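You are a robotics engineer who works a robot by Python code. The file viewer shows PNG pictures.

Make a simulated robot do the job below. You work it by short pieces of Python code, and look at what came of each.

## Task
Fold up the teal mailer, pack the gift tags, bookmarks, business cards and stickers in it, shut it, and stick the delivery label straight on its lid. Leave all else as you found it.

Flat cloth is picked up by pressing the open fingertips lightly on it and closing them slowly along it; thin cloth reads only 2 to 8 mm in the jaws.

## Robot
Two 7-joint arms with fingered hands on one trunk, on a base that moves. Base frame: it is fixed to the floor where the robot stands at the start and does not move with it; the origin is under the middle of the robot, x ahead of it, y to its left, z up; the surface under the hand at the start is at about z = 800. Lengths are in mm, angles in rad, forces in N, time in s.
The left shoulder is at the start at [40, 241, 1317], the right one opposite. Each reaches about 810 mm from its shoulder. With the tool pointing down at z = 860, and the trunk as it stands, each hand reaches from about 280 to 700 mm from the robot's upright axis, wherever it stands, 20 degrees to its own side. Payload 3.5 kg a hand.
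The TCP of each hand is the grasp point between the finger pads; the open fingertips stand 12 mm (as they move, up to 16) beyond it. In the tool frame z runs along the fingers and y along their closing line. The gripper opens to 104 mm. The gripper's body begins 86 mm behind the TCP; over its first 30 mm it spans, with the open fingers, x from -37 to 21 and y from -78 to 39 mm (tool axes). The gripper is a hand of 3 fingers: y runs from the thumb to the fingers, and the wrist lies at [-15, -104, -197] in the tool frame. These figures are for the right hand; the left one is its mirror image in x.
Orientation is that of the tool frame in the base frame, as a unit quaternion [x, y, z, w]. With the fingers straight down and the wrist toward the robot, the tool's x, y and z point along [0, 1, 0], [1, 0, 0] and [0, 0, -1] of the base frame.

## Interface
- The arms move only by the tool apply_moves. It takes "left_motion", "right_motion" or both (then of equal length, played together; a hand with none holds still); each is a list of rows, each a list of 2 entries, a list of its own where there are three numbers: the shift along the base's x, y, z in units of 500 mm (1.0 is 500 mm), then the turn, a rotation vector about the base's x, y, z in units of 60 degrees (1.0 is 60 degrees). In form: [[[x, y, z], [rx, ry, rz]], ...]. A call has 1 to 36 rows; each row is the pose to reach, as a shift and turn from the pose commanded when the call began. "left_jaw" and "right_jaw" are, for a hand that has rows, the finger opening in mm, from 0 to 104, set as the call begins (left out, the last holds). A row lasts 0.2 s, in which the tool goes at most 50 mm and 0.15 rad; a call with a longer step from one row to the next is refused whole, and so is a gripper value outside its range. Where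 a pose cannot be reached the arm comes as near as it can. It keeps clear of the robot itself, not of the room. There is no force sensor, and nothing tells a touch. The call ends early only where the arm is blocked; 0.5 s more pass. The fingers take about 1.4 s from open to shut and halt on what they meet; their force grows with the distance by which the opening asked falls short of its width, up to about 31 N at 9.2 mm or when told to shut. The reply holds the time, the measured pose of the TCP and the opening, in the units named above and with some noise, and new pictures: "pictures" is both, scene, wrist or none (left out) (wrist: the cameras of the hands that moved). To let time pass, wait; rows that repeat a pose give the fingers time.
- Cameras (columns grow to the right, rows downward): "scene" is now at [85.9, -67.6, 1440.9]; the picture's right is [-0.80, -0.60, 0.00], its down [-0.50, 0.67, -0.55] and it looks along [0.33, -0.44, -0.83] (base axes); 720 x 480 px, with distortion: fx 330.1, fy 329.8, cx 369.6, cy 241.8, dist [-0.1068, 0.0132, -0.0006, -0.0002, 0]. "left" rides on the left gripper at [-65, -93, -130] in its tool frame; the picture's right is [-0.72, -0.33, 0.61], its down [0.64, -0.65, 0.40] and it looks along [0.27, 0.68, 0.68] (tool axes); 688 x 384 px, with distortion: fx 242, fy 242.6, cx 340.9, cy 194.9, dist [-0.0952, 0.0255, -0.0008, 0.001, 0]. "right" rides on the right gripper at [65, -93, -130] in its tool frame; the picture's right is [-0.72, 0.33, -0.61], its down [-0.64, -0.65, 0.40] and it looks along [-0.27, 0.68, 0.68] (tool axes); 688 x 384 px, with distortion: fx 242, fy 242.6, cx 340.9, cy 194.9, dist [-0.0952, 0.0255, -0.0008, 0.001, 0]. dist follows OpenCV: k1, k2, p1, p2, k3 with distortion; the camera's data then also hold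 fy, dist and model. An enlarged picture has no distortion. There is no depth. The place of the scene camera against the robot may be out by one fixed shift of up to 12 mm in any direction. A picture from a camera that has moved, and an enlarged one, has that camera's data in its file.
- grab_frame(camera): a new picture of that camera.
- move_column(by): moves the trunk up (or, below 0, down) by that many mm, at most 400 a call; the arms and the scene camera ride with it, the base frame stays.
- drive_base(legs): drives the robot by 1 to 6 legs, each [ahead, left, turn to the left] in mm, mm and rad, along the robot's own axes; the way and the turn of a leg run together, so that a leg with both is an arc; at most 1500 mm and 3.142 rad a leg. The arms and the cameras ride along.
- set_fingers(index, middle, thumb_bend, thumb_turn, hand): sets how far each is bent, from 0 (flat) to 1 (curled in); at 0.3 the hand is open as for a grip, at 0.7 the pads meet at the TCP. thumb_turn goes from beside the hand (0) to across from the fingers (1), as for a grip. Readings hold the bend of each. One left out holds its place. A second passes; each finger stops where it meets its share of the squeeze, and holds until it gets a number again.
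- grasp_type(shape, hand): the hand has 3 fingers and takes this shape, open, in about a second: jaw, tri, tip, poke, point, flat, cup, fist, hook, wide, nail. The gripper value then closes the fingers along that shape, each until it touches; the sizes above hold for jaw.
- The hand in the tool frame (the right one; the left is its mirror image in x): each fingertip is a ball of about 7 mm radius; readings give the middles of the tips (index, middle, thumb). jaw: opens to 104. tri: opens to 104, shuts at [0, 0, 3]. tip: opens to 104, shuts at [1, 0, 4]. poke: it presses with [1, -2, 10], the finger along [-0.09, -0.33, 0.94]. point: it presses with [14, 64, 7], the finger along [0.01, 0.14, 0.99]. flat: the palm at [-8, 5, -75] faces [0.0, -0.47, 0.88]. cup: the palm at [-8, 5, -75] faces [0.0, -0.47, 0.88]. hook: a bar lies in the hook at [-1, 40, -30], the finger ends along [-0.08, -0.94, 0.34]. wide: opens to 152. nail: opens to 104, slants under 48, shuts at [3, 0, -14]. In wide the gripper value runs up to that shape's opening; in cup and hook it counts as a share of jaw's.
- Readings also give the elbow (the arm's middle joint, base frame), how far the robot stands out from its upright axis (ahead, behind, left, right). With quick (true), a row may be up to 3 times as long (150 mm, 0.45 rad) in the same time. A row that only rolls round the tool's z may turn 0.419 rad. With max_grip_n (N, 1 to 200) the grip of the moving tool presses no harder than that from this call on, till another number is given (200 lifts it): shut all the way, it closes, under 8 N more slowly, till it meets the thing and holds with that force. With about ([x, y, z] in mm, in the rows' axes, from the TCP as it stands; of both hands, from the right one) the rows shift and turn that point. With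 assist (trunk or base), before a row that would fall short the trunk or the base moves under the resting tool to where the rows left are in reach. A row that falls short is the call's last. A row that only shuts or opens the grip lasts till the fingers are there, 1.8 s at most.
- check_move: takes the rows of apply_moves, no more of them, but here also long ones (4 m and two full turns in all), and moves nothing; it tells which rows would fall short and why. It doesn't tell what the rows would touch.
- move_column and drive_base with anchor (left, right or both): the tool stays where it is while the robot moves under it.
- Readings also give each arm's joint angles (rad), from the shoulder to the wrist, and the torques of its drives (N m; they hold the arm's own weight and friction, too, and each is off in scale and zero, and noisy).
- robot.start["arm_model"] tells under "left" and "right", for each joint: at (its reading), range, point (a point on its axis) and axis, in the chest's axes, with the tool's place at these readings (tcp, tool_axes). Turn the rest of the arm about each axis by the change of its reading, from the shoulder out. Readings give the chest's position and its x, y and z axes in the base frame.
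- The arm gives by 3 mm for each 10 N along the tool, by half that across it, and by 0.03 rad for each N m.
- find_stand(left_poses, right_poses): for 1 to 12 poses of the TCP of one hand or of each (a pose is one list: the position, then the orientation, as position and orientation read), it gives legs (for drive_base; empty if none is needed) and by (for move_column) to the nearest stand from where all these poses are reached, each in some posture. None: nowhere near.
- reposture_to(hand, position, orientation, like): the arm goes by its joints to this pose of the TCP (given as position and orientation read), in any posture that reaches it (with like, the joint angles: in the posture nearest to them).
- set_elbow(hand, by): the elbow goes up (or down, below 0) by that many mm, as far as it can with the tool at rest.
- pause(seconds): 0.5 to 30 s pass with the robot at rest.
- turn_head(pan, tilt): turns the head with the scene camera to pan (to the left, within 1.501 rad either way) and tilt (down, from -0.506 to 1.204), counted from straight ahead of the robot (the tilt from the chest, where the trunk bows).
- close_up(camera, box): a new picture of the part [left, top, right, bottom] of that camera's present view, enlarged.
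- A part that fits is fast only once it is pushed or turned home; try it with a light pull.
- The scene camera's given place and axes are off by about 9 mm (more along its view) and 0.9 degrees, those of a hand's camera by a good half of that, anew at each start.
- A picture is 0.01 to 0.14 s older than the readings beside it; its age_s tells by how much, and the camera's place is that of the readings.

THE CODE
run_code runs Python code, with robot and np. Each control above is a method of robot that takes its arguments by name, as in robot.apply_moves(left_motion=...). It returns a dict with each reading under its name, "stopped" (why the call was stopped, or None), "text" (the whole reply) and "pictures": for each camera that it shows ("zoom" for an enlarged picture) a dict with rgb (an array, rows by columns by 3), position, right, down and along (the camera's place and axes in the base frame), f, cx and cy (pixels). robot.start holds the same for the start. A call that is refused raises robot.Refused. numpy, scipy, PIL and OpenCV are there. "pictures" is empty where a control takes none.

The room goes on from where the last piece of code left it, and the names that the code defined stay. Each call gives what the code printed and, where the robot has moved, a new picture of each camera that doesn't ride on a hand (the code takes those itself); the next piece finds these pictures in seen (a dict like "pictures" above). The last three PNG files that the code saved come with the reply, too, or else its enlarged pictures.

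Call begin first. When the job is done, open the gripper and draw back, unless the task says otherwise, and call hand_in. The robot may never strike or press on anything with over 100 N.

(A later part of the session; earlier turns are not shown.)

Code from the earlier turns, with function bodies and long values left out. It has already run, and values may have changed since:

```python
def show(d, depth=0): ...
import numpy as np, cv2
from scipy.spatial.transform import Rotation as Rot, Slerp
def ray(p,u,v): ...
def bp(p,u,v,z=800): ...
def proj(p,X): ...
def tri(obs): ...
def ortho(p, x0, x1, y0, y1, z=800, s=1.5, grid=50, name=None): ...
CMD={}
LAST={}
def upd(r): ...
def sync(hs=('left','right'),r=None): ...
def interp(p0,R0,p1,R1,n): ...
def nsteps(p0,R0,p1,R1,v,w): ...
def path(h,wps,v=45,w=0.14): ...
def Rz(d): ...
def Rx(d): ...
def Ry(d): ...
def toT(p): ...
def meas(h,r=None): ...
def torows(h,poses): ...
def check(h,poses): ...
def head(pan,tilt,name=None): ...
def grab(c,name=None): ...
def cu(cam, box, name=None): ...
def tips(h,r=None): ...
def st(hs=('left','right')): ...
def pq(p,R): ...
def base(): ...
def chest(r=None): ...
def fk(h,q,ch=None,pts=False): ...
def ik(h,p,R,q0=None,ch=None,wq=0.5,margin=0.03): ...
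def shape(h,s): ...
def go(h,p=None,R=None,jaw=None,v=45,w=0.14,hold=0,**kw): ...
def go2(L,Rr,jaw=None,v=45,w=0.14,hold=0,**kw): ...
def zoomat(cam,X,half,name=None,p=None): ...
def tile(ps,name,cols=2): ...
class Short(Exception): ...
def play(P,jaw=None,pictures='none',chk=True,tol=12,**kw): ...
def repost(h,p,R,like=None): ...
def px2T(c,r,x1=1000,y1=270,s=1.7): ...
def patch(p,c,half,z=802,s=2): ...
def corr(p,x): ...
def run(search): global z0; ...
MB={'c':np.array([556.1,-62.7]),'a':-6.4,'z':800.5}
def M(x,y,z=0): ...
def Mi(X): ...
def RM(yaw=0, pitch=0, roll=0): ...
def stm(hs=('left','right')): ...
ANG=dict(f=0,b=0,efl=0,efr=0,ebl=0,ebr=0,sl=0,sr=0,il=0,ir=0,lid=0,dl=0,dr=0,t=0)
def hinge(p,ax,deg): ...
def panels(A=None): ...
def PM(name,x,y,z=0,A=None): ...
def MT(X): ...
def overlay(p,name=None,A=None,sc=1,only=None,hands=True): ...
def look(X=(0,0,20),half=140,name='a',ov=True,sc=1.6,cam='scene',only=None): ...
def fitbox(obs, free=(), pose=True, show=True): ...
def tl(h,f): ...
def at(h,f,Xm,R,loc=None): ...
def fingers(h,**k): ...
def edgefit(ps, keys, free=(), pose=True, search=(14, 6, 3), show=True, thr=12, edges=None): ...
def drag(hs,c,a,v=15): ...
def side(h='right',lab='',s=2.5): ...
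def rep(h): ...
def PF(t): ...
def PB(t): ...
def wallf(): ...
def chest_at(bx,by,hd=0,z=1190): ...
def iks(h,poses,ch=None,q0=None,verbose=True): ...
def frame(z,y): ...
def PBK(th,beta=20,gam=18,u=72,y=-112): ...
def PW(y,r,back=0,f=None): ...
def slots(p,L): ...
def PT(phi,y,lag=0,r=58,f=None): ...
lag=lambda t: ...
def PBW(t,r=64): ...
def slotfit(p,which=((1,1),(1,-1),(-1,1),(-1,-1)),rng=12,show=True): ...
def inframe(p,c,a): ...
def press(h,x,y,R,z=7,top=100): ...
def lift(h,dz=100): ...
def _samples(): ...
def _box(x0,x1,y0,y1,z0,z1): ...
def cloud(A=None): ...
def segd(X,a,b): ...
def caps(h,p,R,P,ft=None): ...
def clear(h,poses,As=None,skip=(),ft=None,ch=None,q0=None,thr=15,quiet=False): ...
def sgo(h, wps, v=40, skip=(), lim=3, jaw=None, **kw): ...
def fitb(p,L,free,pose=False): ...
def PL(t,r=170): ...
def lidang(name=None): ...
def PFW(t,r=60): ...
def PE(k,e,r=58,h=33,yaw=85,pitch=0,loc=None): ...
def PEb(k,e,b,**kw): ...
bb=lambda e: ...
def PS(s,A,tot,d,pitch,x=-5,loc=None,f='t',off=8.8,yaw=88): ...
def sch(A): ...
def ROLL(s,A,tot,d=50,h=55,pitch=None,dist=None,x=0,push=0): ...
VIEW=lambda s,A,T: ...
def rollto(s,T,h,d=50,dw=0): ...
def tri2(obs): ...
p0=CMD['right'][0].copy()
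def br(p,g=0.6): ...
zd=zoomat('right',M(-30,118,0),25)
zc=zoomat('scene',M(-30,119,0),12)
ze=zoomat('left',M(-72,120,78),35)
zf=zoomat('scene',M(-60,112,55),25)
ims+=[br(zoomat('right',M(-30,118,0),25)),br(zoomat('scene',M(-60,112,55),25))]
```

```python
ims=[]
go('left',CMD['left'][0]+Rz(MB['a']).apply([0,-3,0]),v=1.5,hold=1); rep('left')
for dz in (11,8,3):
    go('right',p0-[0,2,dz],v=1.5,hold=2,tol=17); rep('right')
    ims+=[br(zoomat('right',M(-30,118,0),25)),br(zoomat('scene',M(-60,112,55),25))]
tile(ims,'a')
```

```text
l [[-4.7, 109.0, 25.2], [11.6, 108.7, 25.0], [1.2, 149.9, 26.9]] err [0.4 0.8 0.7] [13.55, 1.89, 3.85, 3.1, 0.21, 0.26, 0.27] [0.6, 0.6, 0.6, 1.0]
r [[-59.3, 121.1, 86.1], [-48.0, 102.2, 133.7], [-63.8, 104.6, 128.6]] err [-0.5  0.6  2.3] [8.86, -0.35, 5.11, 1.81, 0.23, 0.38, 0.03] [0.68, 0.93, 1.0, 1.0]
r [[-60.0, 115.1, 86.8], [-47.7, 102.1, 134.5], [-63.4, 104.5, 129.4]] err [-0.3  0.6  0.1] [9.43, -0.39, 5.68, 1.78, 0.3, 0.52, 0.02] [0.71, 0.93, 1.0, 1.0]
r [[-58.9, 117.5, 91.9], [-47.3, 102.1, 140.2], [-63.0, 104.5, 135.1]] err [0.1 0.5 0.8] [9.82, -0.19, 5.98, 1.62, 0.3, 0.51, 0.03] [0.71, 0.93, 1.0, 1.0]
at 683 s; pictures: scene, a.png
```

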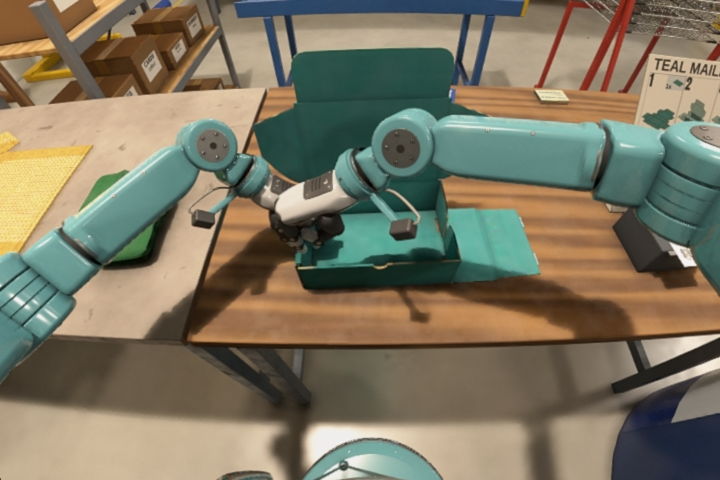

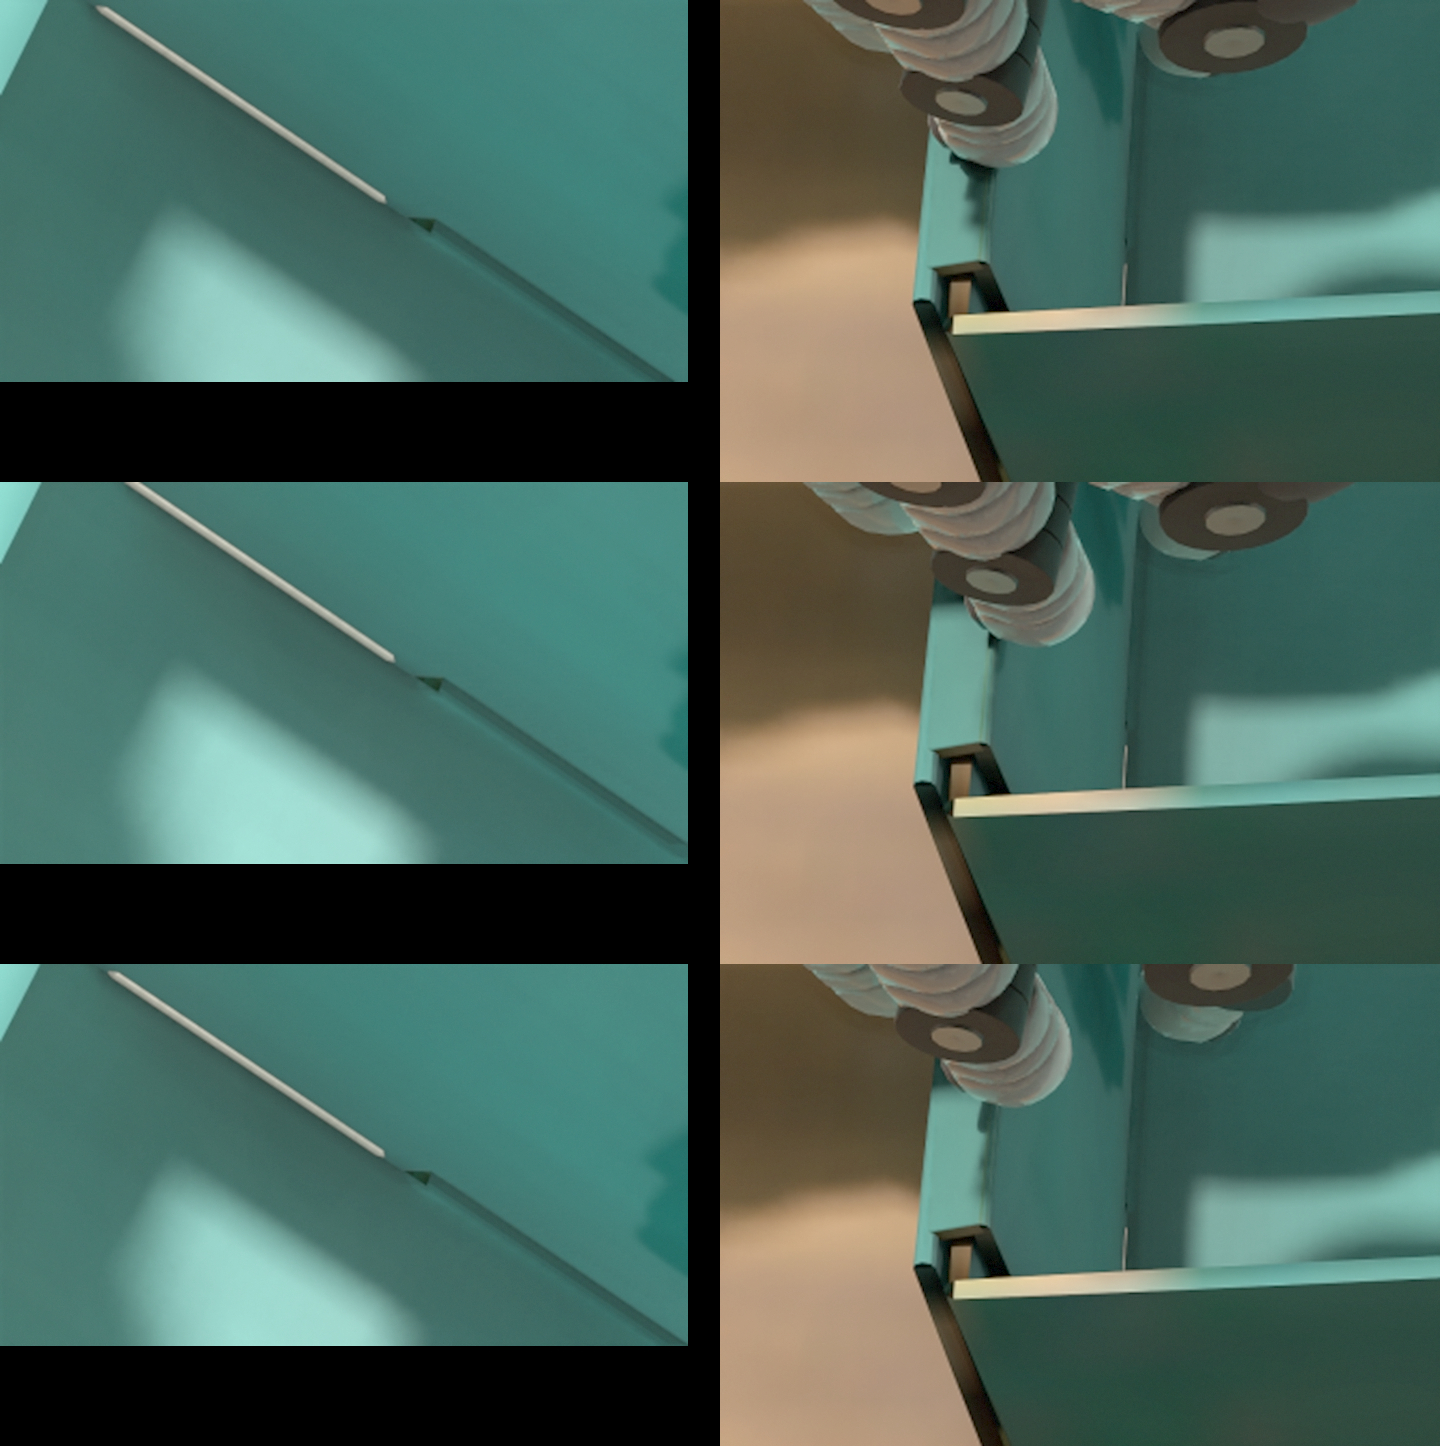

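```python
go('right',CMD['right'][0]+[0,-20,40],v=15)
go('left',jaw=40,hold=2,max_grip_n=200)
go('left',CMD['left'][0]+[0,0,90],v=15)
go('left',CMD['left'][0]+[-30,110,60],v=30)
zd=zoomat('right',M(-30,118,0),25); zg=zoomat('right',M(55,118,0),25); zc=zoomat('scene',M(40,119,0),25); pr=grab('right')
tile([br(zd),br(zg),br(zc,0.5),pr],'a')
```

```text
at 688 s; pictures: scene, a.png
```

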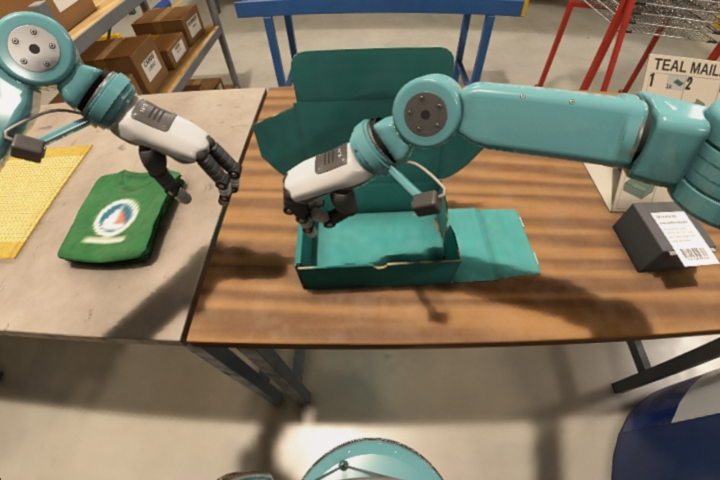

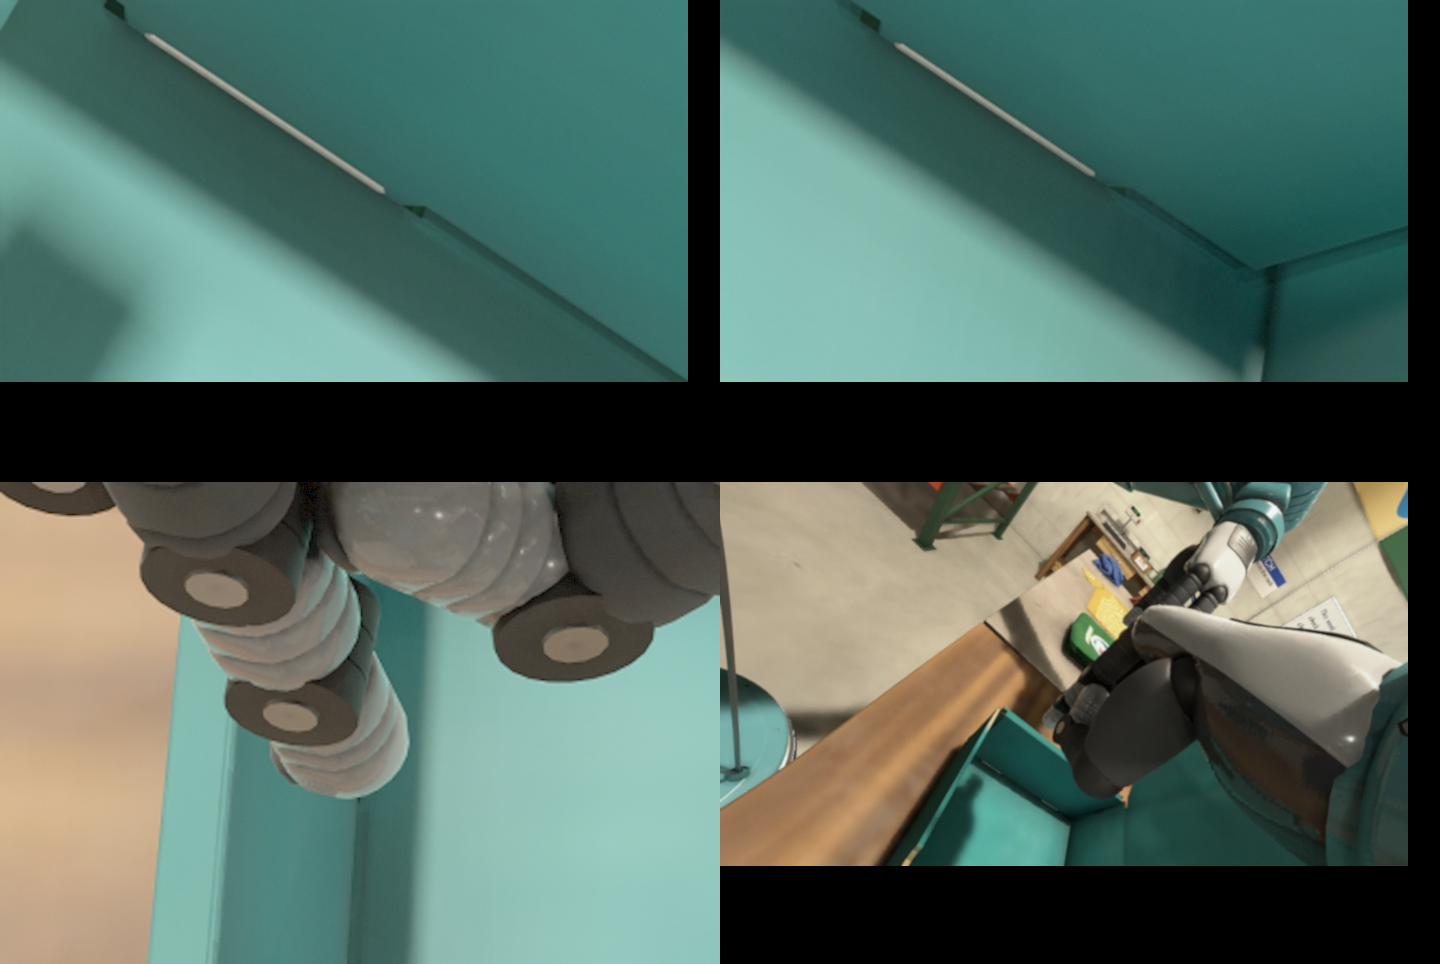

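```python
ANG.update(sl=90,il=180,pl=78,f=87)
sgo('right',[(M(-70,40,190),RM(88,12)),(M(-60,-330,190),RM(88,15))],v=40)
shape('right','nail'); go('right',jaw=48,hold=3)
fingers('right',index=1,middle=1); upd(robot.pause(seconds=1.0)); print(LAST['right_fingertips'],LAST['right_bend'])
p=look((0,-60,30),170,'a',ov=False,sc=1.6)
overlay(p,'b',sc=1.6)
```

```text
right [0.87, 1.0, 0.38, 1.0] [[5.3, -6.1, -34.7], [-10.2, -6.5, -57.5], [-0.1, -31.5, -14.7]]
[[6.0, -4.4, -58.5], [-10.2, -6.5, -57.5], [-0.1, -31.5, -14.7]] [1.0, 1.0, 0.38, 1.0]
at 697 s; pictures: scene, a.png, b.png
```

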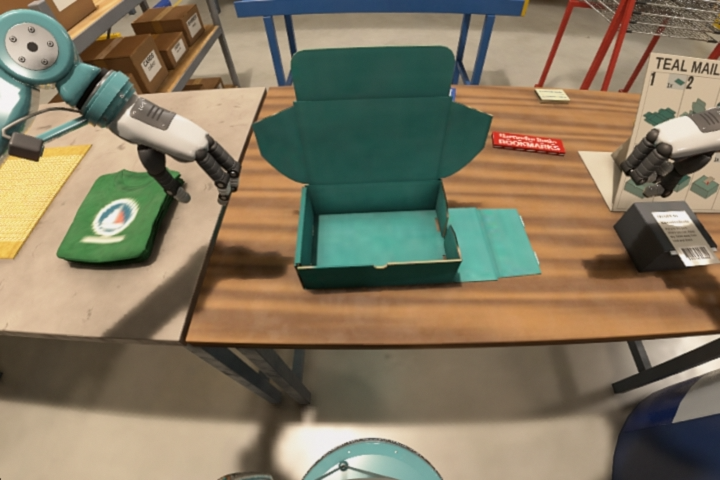

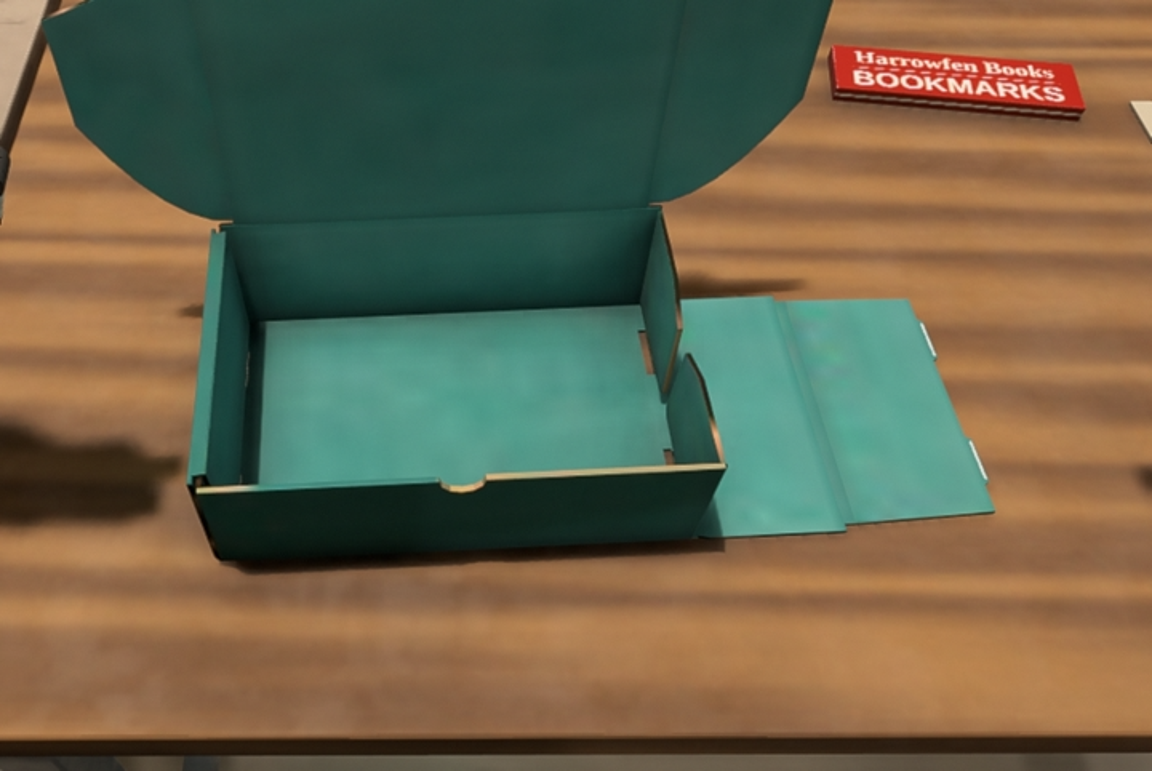

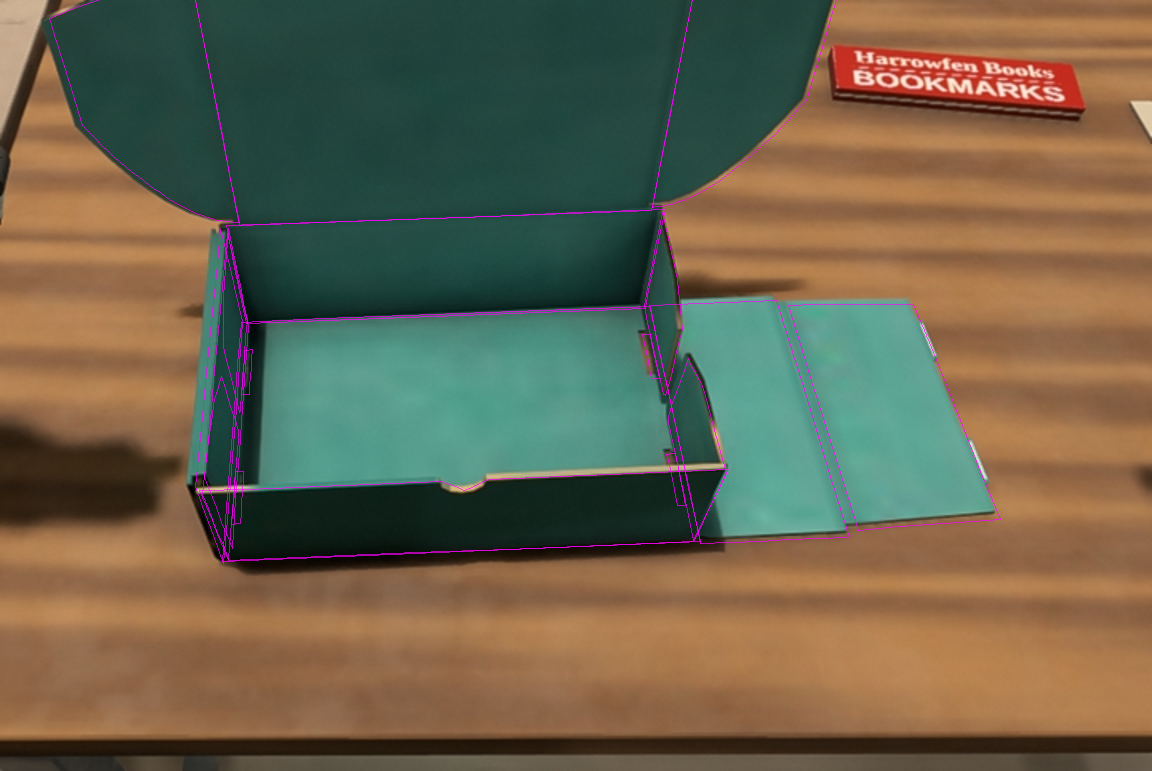

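```python
fitb(p,[(198,490,'f',-159,122),(725,466,'f',-159,-122),(441,482,'f',-159,11),(486,478,'f',-159,-11),(222,226,'b',158,122),(661,207,'b',158,-122),(994,512,'ir',-75,-286),(906,299,'ir',75,-286),(845,531,'sr',-82,-203.5),(772,297,'sr',82,-203.5),(190,486,'sl',-82,203.5)],free=('f','b','sl'),pose=True)
print(base())
yp=50
P0=PW(yp,58,back=70); P1=PW(yp,58); P2=PT(16,yp)
iks('left',[P0,P1,P2])
TL=tl('right','t'); print(TL)
H=[at('right','t',(-20,-310,9),RM(88,15)),at('right','t',(-20,-272,9),RM(88,15))]+[PS(-1,A,t,62,15) for A,t in((15,10),(45,17),(75,17),(90,17),(90,60),(90,100))]
iks('right',H)
```

```text
box [488.7 -87.5] 2.36 {'f': 86.3, 'b': 85.8, 'sl': 89.0} res mm [0.8 0.3 1.2 0.3 0.3 0.6 0.7 0.9 0.3 0.6 0.3]
(array([-20.7, -74. ]), np.float64(-0.4))
l e 0.0 margin 0.03 j6 [ 1.17  0.32 -1.34  2.22  0.41 -1.98  1.52] elb [ 307.  236. 1038.] wr [ 280.  -31. 1119.]
l e 0.0 margin 0.21 j6 [ 1.07  0.36 -1.46  2.11  0.26 -1.8   1.55] elb [ 288.  247. 1013.] wr [ 284.  -31. 1049.]
l e 0.0 margin 0.17 j6 [ 1.17  0.31 -1.21  1.94  0.68 -1.83  1.37] elb [ 308.  236. 1041.] wr [ 364.  -27. 1117.]
[ -0.1 -31.5 -14.7]
r e 0.0 margin 0.49 j5 [ 1.17  0.86 -1.39  1.    2.37 -1.24 -1.81] elb [ 240. -523. 1078.] wr [ 497. -516.  968.]
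r e 0.0 margin 0.51 j5 [ 1.17  0.85 -1.41  1.12  2.35 -1.14 -1.72] elb [ 241. -521. 1076.] wr [ 496. -478.  968.]
r e 0.0 margin 0.53 j5 [ 1.24  0.85 -1.41  1.13  2.34 -1.16 -1.65] elb [ 250. -520. 1089.] wr [ 510. -471. 1000.]
r e 0.0 margin 0.58 j5 [ 1.37  0.88 -1.42  1.37  2.28 -1.1  -1.39] elb [ 253. -528. 1118.] wr [ 509. -425. 1070.]
r e 0.0 margin 0.65 j5 [ 1.45  0.81 -1.45  1.49  2.22 -1.   -1.18] elb [ 273. -510. 1130.] wr [ 506. -357. 1103.]
r e 0.0 margin 0.69 j5 [ 1.47  0.73 -1.48  1.52  2.18 -0.93 -1.09] elb [ 287. -494. 1131.] wr [ 504. -319. 1105.]
r e 0.0 margin 0.74 j5 [ 1.45  0.64 -1.51  1.49  2.13 -0.85 -1.06] elb [ 301. -469. 1118.] wr [ 502. -278. 1080.]
r e 0.0 margin 0.75 j5 [ 1.37  0.57 -1.53  1.42  2.11 -0.8  -1.12] elb [ 304. -452. 1096.] wr [ 502. -263. 1038.]
at 697 s; pictures: none, as the robot has not moved
```

```python
yp=62
P0=PW(yp,58,back=55); P1=PW(yp,58)
sgo('left',[(M(-50,170,170),RM(-45,0)),(M(-84,yp,150),RM(-5,-2)),P0],v=35,jaw=34)
go('left',*P1,v=15)
stm(['left'])
pl=grab('left'); overlay(pl,'a',sc=1.5,only=('f',))
```

```text
left M [-83.1  62.   58.5] err [ 1.6 -0.   1.4] [-0.1  0.1 -0.1] w 34.1 tips [[-59.1, 55.0, 55.6], [-58.9, 73.5, 56.8], [-108.2, 61.3, 53.4]] q [1.02, 0.39, -1.42, 2.13, 0.23, -1.79, 1.5]
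at 701 s; pictures: scene, a.png
```

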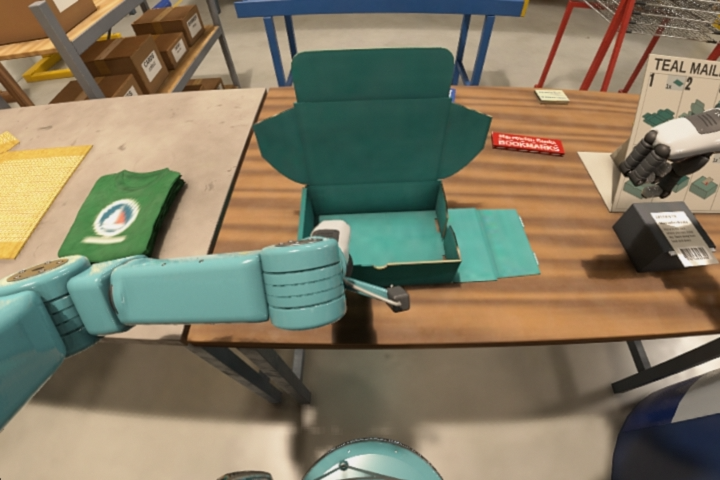

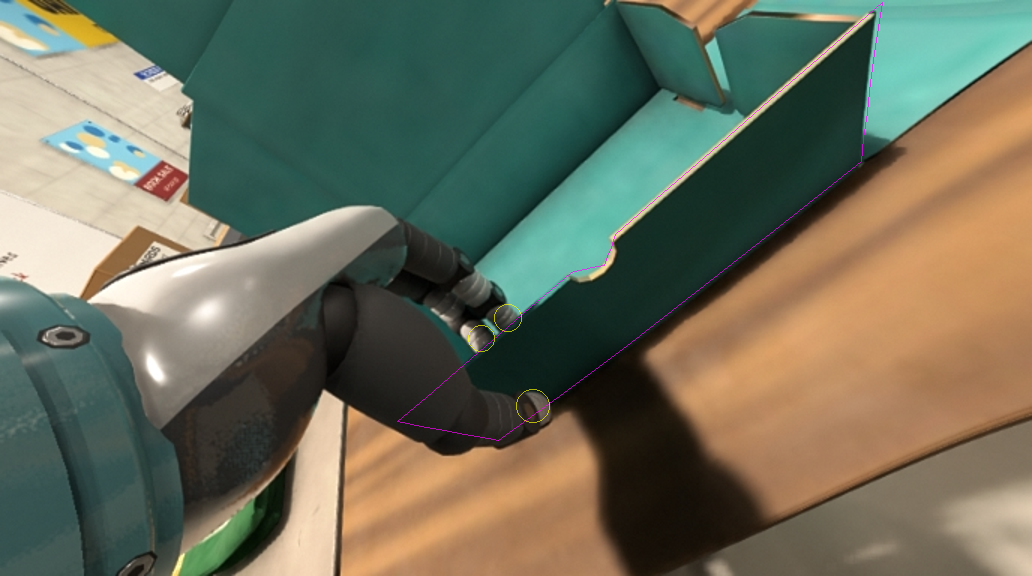

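```python
R=RM(88,15)
sgo('right',[at('right','t',(-25,-318,60),R)],v=30)
go('right',*at('right','t',(-25,-312,9.5),R),v=12); rep('right')
go('left',jaw=14,hold=2); go('left',jaw=6,hold=2); go('left',jaw=0,hold=2); print(LAST['left_grip_width']); rep('left')
play({'left':[PT(a,yp) for a in np.linspace(1,16,12)]}); rep('left'); print(LAST['left_grip_width'])
pr=grab('right'); overlay(pr,'a',sc=1.5,only=('ir',))
```

```text
r [[-30.6, -296.3, 61.7], [-14.5, -298.7, 60.1], [-25.5, -311.9, 11.5]] err [-0.4  0.1  2.2] [9.02, 3.39, 4.4, 1.4, 0.62, -0.09, 0.08] [1.0, 1.0, 0.38, 1.0]
0.7
l [[-77.9, 55.1, 54.9], [-77.3, 68.0, 54.8], [-89.3, 60.7, 55.9]] err [ 1.5 -0.1  0.9] [10.24, -0.38, 3.42, 3.03, -0.7, 0.16, 0.34] [0.71, 0.71, 0.7, 1.0]
l [[-57.0, 54.2, 96.2], [-55.6, 72.9, 97.3], [-67.8, 59.8, 100.7]] err [ 1.  -1.   0.6] [12.93, 0.14, 4.46, 2.18, -0.47, -0.01, 0.17] [0.71, 0.71, 0.7, 1.0]
0.1
at 711 s; pictures: scene, a.png
```

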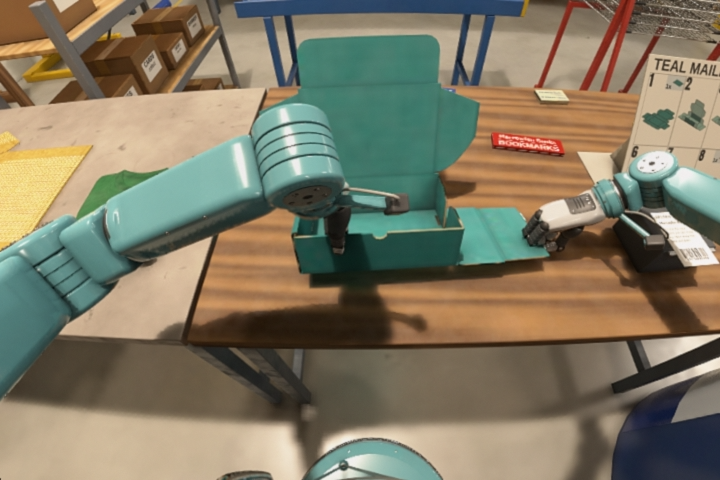

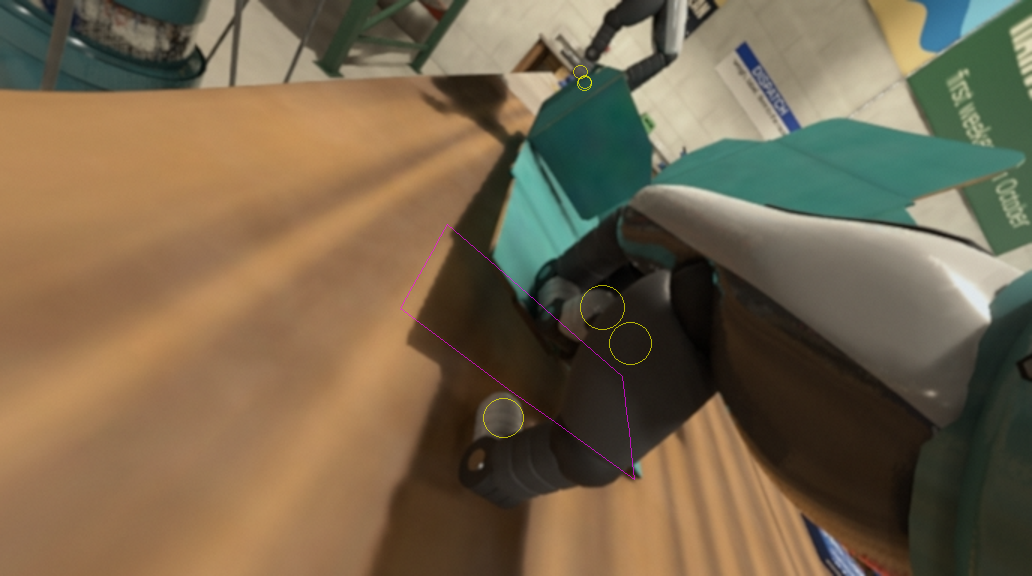

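```python
play({'left':[PT(a,yp) for a in np.linspace(15.5,14,3)]})
go('right',*at('right','t',(-25,-272,9.5),R),v=8); rep('right')
pr=grab('right')
play({'left':[PT(a,yp) for a in np.linspace(13,0,12)]}); rep('left'); print(LAST['left_grip_width'])
pr2=grab('right'); tile([overlay(pr,only=('ir',)),overlay(pr2,only=('ir',))],'a',cols=1)
p=look((0,-100,30),150,'b',sc=1.5)
```

```text
r [[-31.0, -257.0, 60.5], [-14.9, -259.4, 59.0], [-25.7, -272.9, 10.4]] err [-0.5 -0.9  0.9] [8.01, 1.52, 4.97, 1.84, 1.14, -0.29, 0.03] [1.0, 1.0, 0.38, 1.0]
l [[-81.0, 55.9, 54.1], [-81.2, 69.9, 55.0], [-91.6, 61.8, 54.2]] err [-1.4  1.1 -0.1] [10.74, -1.78, 4.15, 3.48, -0.87, 0.53, 0.37] [0.71, 0.71, 0.7, 1.0]
0.5
at 716 s; pictures: scene, a.png, b.png
```

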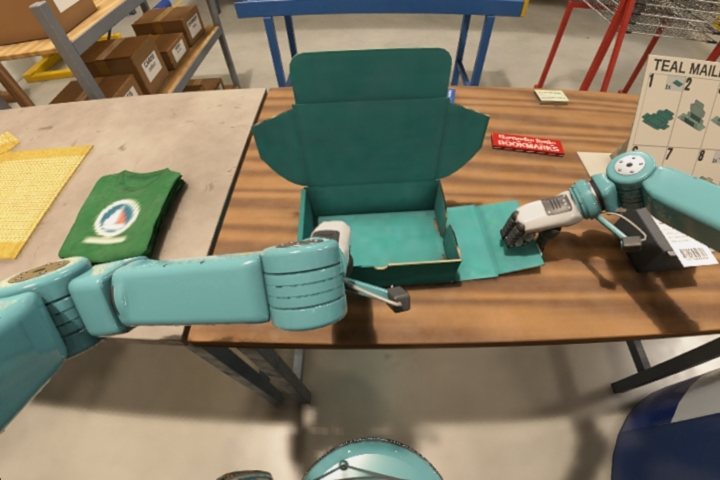

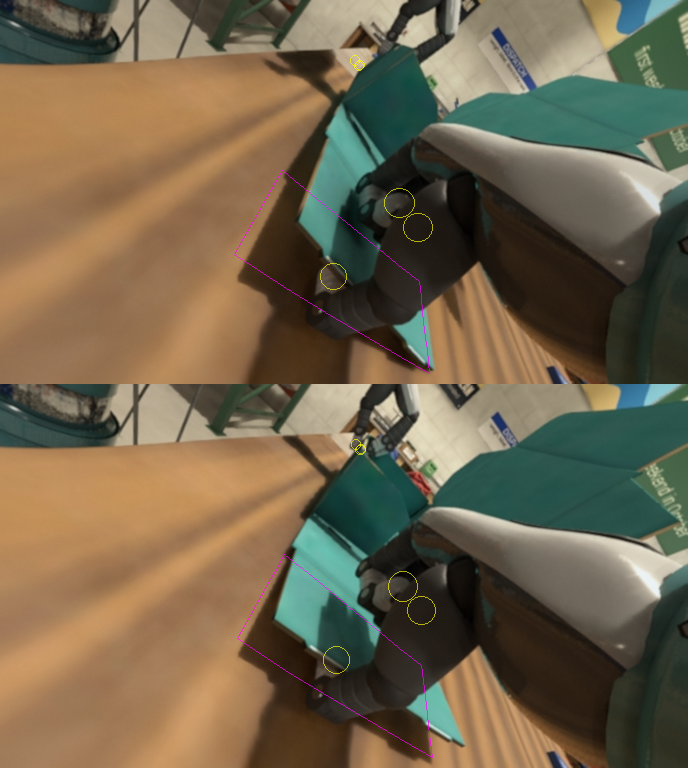

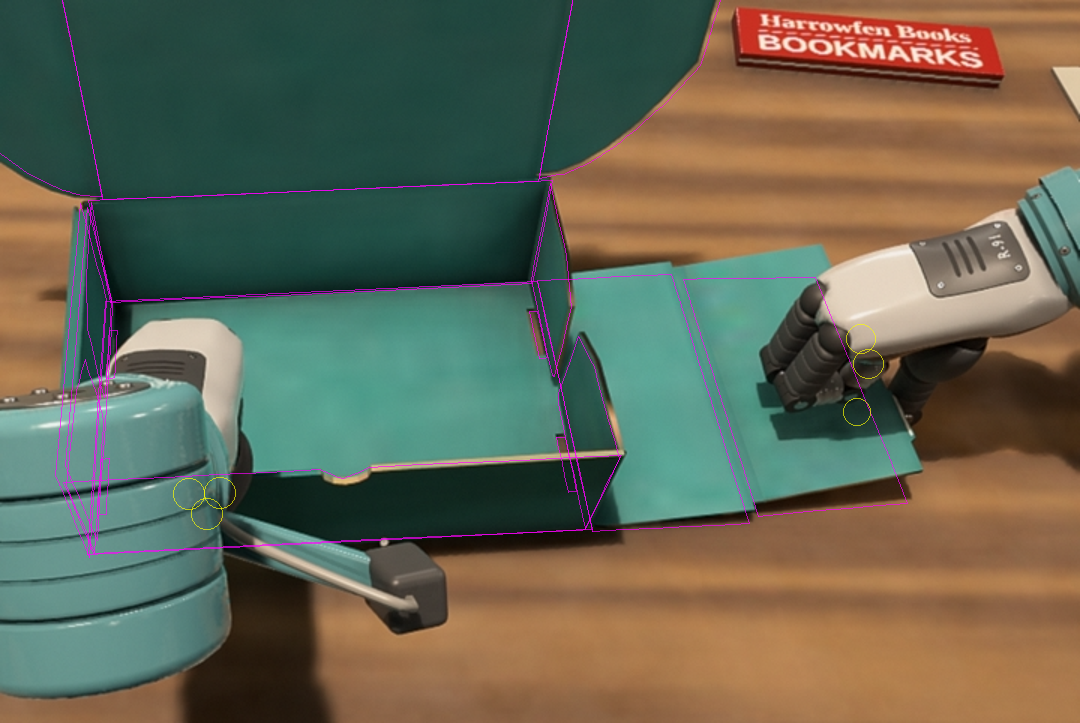

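```python
go('left',jaw=14,hold=2); go('left',jaw=50,hold=3)
Rl=RM(-8,0)
iks('left',[(M(-66,55,50),Rl),(M(-66,55,9),Rl)])
go('left',M(-70,55,45),Rl,v=10); go('left',M(-68,55,18),Rl,v=10); go('left',M(-68,55,8),Rl,v=3); rep('left')
seq=[(A,min(17,5+A*0.5)) for A in np.arange(6,47,4)]
xs=np.linspace(-25,-10,len(seq))
P=[PS(-1,A,t,62,15,x=x) for (A,t),x in zip(seq,xs)]
print(Mi(P[0][0]+P[0][1].apply(TL)).round(1))
clear('right',P,As=[{'sr':A,'ir':t} for A,t in seq])
play({'right':P}); rep('right')
ANG.update(sr=46,ir=17)
p=look((0,-100,50),150,'b',sc=1.5)
```

```text
l e 0.0 margin 0.39 j6 [ 1.05  0.42 -1.38  2.04  0.35 -1.61  1.35] elb [ 279.  265. 1019.] wr [ 318.  -10. 1049.]
l e 0.0 margin 0.49 j6 [ 0.99  0.42 -1.44  1.96  0.27 -1.51  1.37] elb [ 268.  265. 1004.] wr [ 318.  -10. 1008.]
l [[-38.1, 44.7, 9.7], [-34.7, 60.8, 10.2], [-100.8, 59.7, 9.7]] err [ 0.1 -0.5  5. ] [7.0, 1.14, 1.47, 1.13, 0.19, -0.07, 0.29] [0.52, 0.51, 0.51, 1.0]
[ -24.8 -270.2   16.4]
right ik err 0.0 margin 0.51 close: [('thb2', 'ir', -5, 0)]
r [[-15.2, -202.6, 163.7], [0.9, -205.0, 162.1], [-10.5, -217.7, 113.6]] err [ 0.1 -0.2  1.4] [8.8, 1.67, 6.03, 1.06, 0.95, 0.24, 0.0] [1.0, 1.0, 0.38, 1.0]
at 725 s; pictures: scene, b.png
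```

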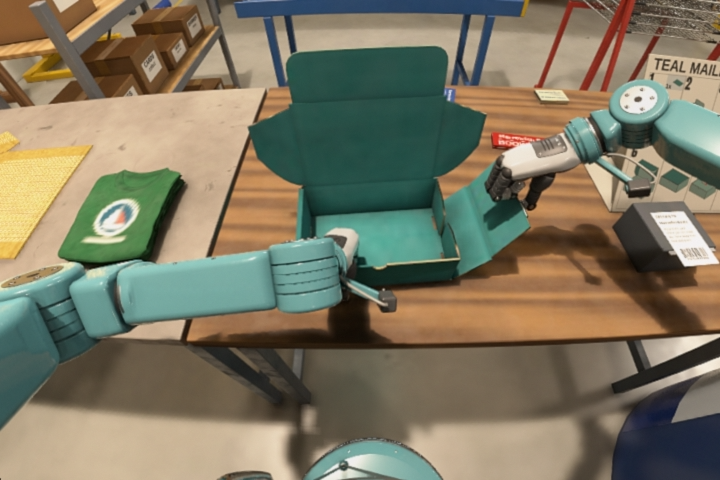

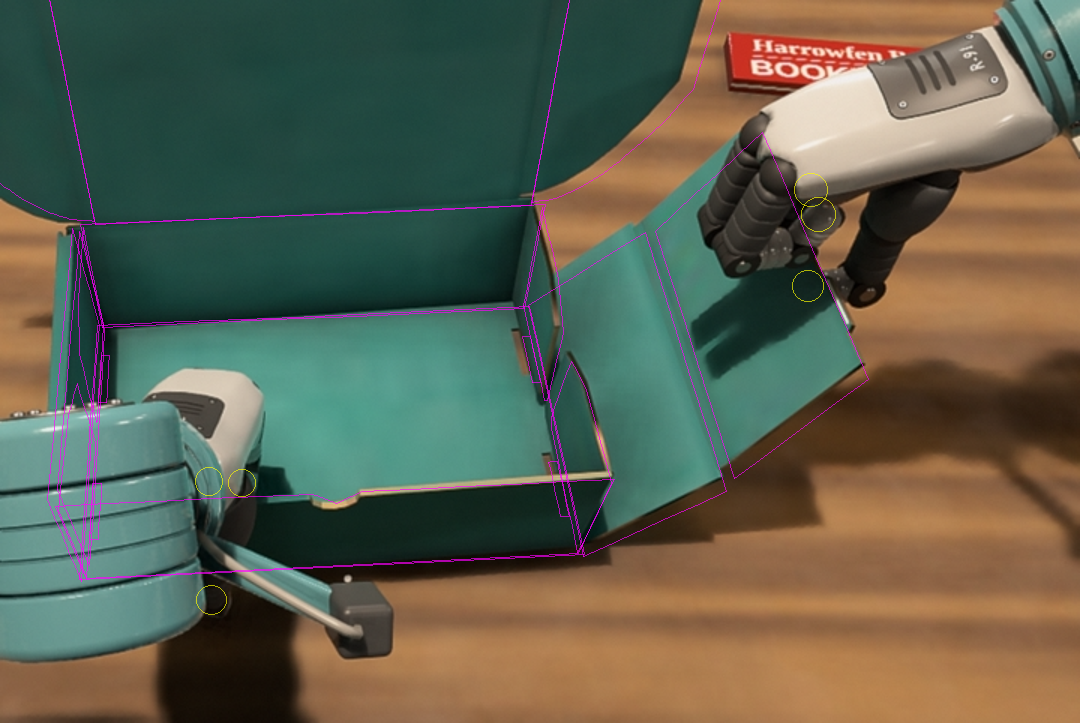

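```python
fitb(p,[(609,475,'f',-159,-122),(311,497,'f',-159,11),(359,493,'f',-159,-11),(72,227,'b',158,122),(532,198,'b',158,-122),(863,364,'ir',-75,-286),(723,478,'sr',-82,-203.5),(631,224,'sr',82,-203.5),(521,329,'base',59,-121.5),(514,302,'base',81,-121)],free=('f','b','sr','ir'),pose=True)
seq=[(A,17) for A in np.arange(50,83,4)]
P=[PS(-1,A,t,62,15,x=-10) for (A,t) in seq]
clear('right',P,As=[{'sr':A,'ir':t} for A,t in seq])
play({'right':P}); rep('right'); rep('left')
ANG.update(sr=82,ir=17)
p=look((0,-100,50),120,'b',sc=1.5)
pl=grab('left'); overlay(pl,'a',sc=1.5,only=('f','sr','ir'))
```

```text
box [490.2 -84.5] 3.94 {'f': 84.5, 'b': 85.2, 'sr': 46.4, 'ir': 15.2} res mm [1.3 0.4 0.7 0.8 0.7 0.5 1.1 0.7 0.5 1.1]
right ik err 0.0 margin 0.57 close: [('thb2', 'ir', 1, 0)]
r [[-14.7, -117.7, 195.7], [1.4, -120.1, 194.2], [-9.9, -132.7, 145.7]] err [0.3 1.4 0.4] [9.17, 0.58, 5.89, 1.47, 0.6, 0.35, 0.04] [1.0, 1.0, 0.38, 1.0]
l [[-38.0, 42.2, 8.7], [-34.3, 58.8, 10.2], [-100.3, 59.4, 9.4]] err [ 0.5 -0.5  4.9] [6.69, 1.58, 1.1, 1.45, 0.34, -0.02, 0.24] [0.52, 0.5, 0.51, 1.0]
at 728 s; pictures: scene, b.png, a.png
```

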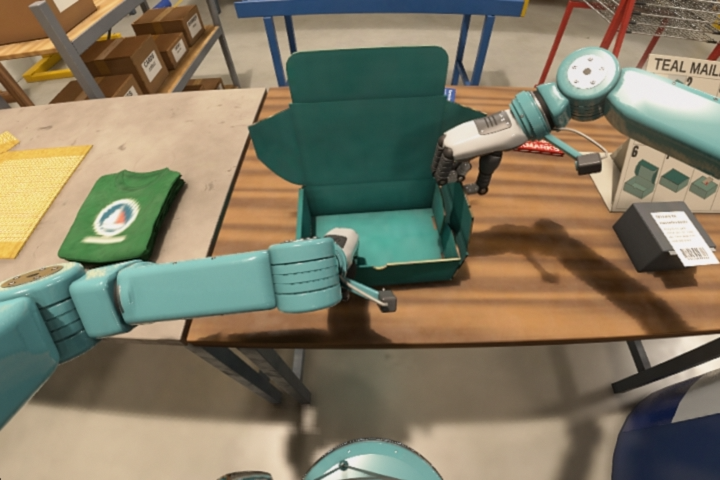

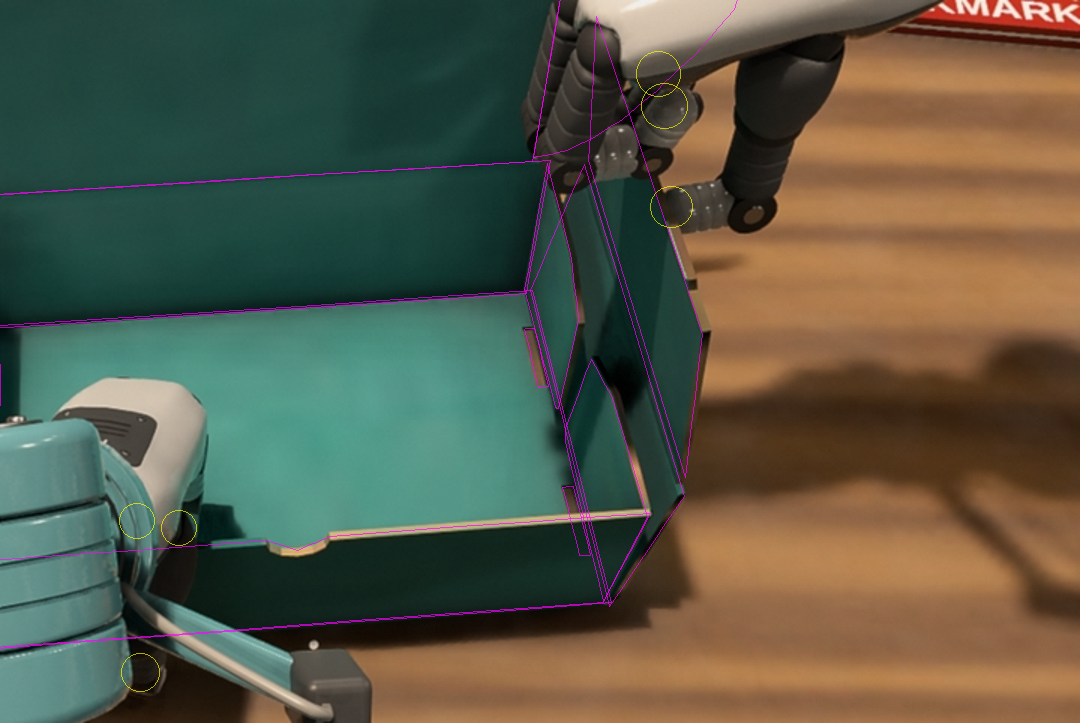

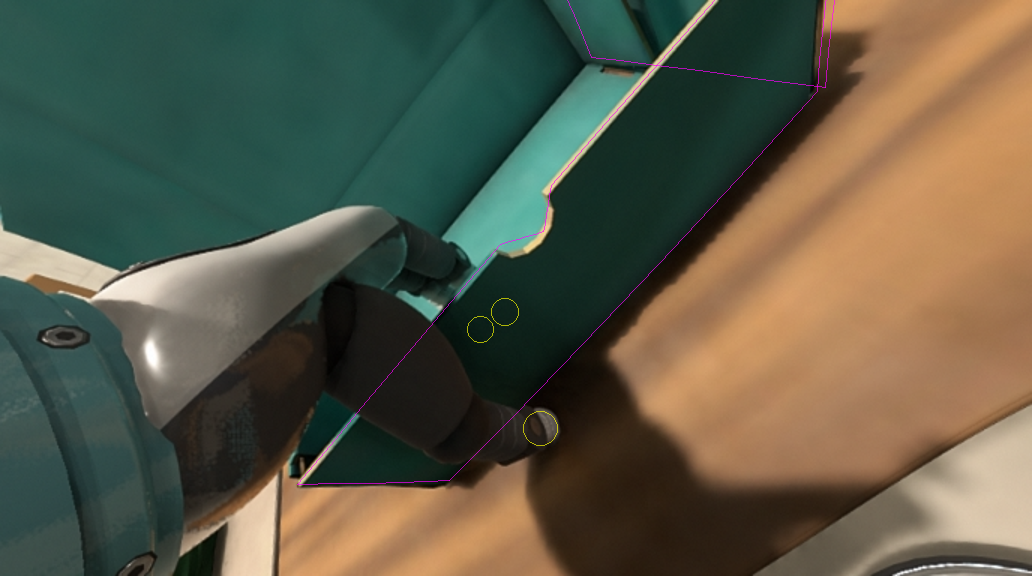

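```python
def pivot(h,loc,Rw):
    p0_,R0_=CMD[h]; c=p0_+R0_.apply(loc); R1=Rw*R0_; return c-R1.apply(loc),R1
loc=(tl('left','i')+tl('left','m'))/2+[0,0,5]
ax=Rz(MB['a']).apply([0,1,0])
go('left',*pivot('left',loc,Rot.from_rotvec(ax*np.radians(7))),w=0.03,hold=1); rep('left')
p=look((0,-100,50),120,'b',sc=1.5)
```

```text
l [[-35.2, 41.3, 9.1], [-33.0, 58.7, 10.0], [-98.7, 59.7, 17.0]] err [ 1.  -0.5  4.8] [8.46, 0.54, 1.57, 1.72, 0.36, -0.17, 0.22] [0.5, 0.51, 0.51, 1.0]
at 729 s; pictures: scene, b.png
```

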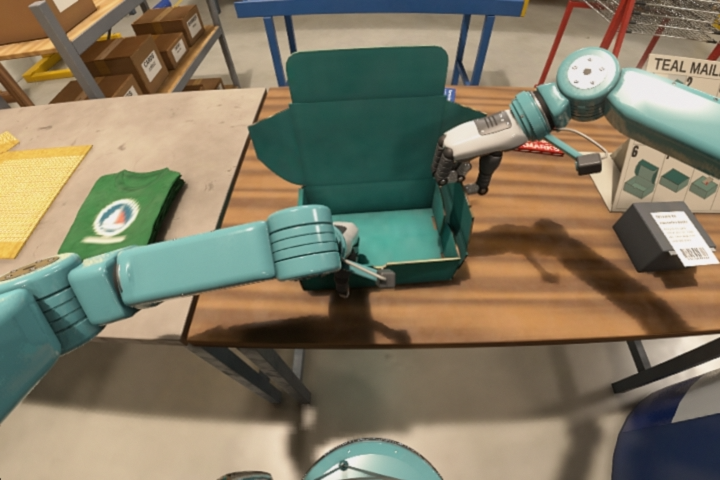

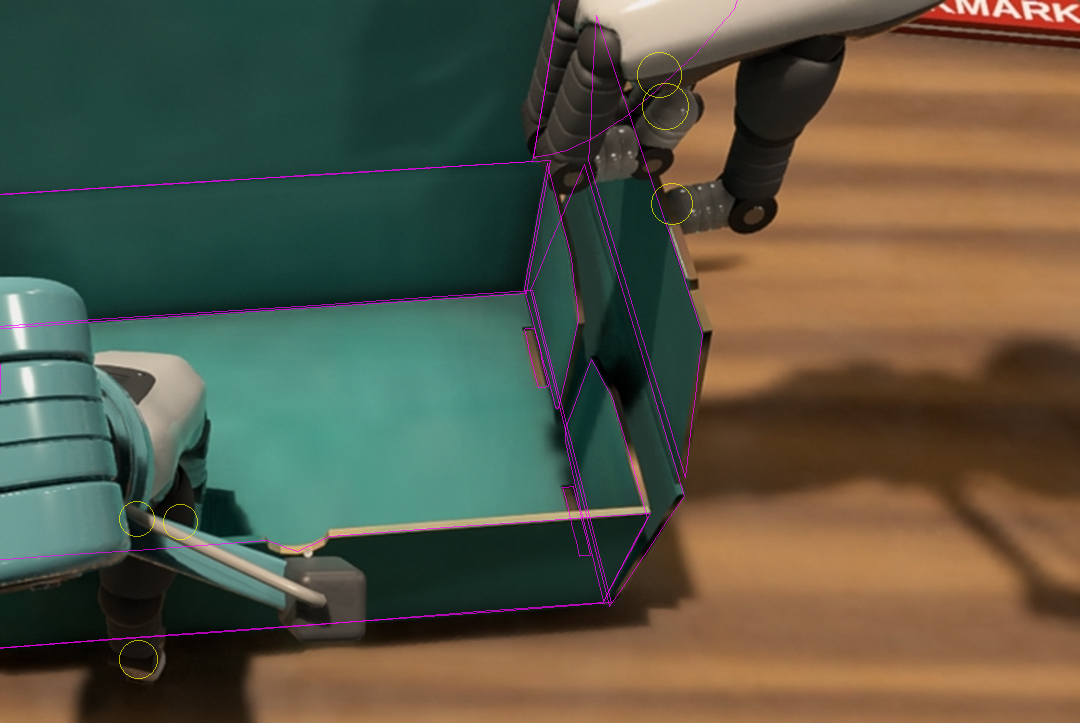

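```python
go('left',*pivot('left',loc,Rot.from_rotvec(ax*np.radians(4.5))),w=0.03,hold=1); rep('left')
seq=[(86,17),(89,18),(90,24),(90,30),(90,36),(90,42),(90,48)]
P=[PS(-1,A,t,62,15,x=-10) for (A,t) in seq]
ANG['f']=89
clear('right',P,As=[{'sr':A,'ir':t} for A,t in seq])
play({'right':P}); rep('right'); rep('left')
ANG.update(sr=90,ir=48)
p=look((0,-100,50),120,'b',sc=1.5)
```

```text
l [[-33.3, 41.7, 9.9], [-30.4, 59.0, 10.5], [-93.5, 58.8, 23.3]] err [ 3.1 -0.2  5.5] [8.51, 0.48, 1.21, 1.41, 0.48, -0.23, 0.26] [0.51, 0.51, 0.5, 1.0]
right ik err 0.0 margin 0.66 close: [('thb2', 'ir', 1, 2)]
r [[-17.2, -66.5, 182.5], [-1.1, -68.9, 181.0], [-10.9, -81.7, 132.8]] err [-0.7  0.1  2.3] [9.2, 0.07, 5.56, 2.19, 0.71, 0.43, 0.05] [1.0, 1.0, 0.38, 1.0]
l [[-33.3, 41.3, 10.0], [-30.4, 58.6, 10.7], [-95.9, 58.5, 22.3]] err [ 3.1 -0.6  5.6] [9.0, 0.24, 2.45, 1.76, 0.21, 0.13, 0.3] [0.51, 0.51, 0.51, 1.0]
at 732 s; pictures: scene, b.png
```

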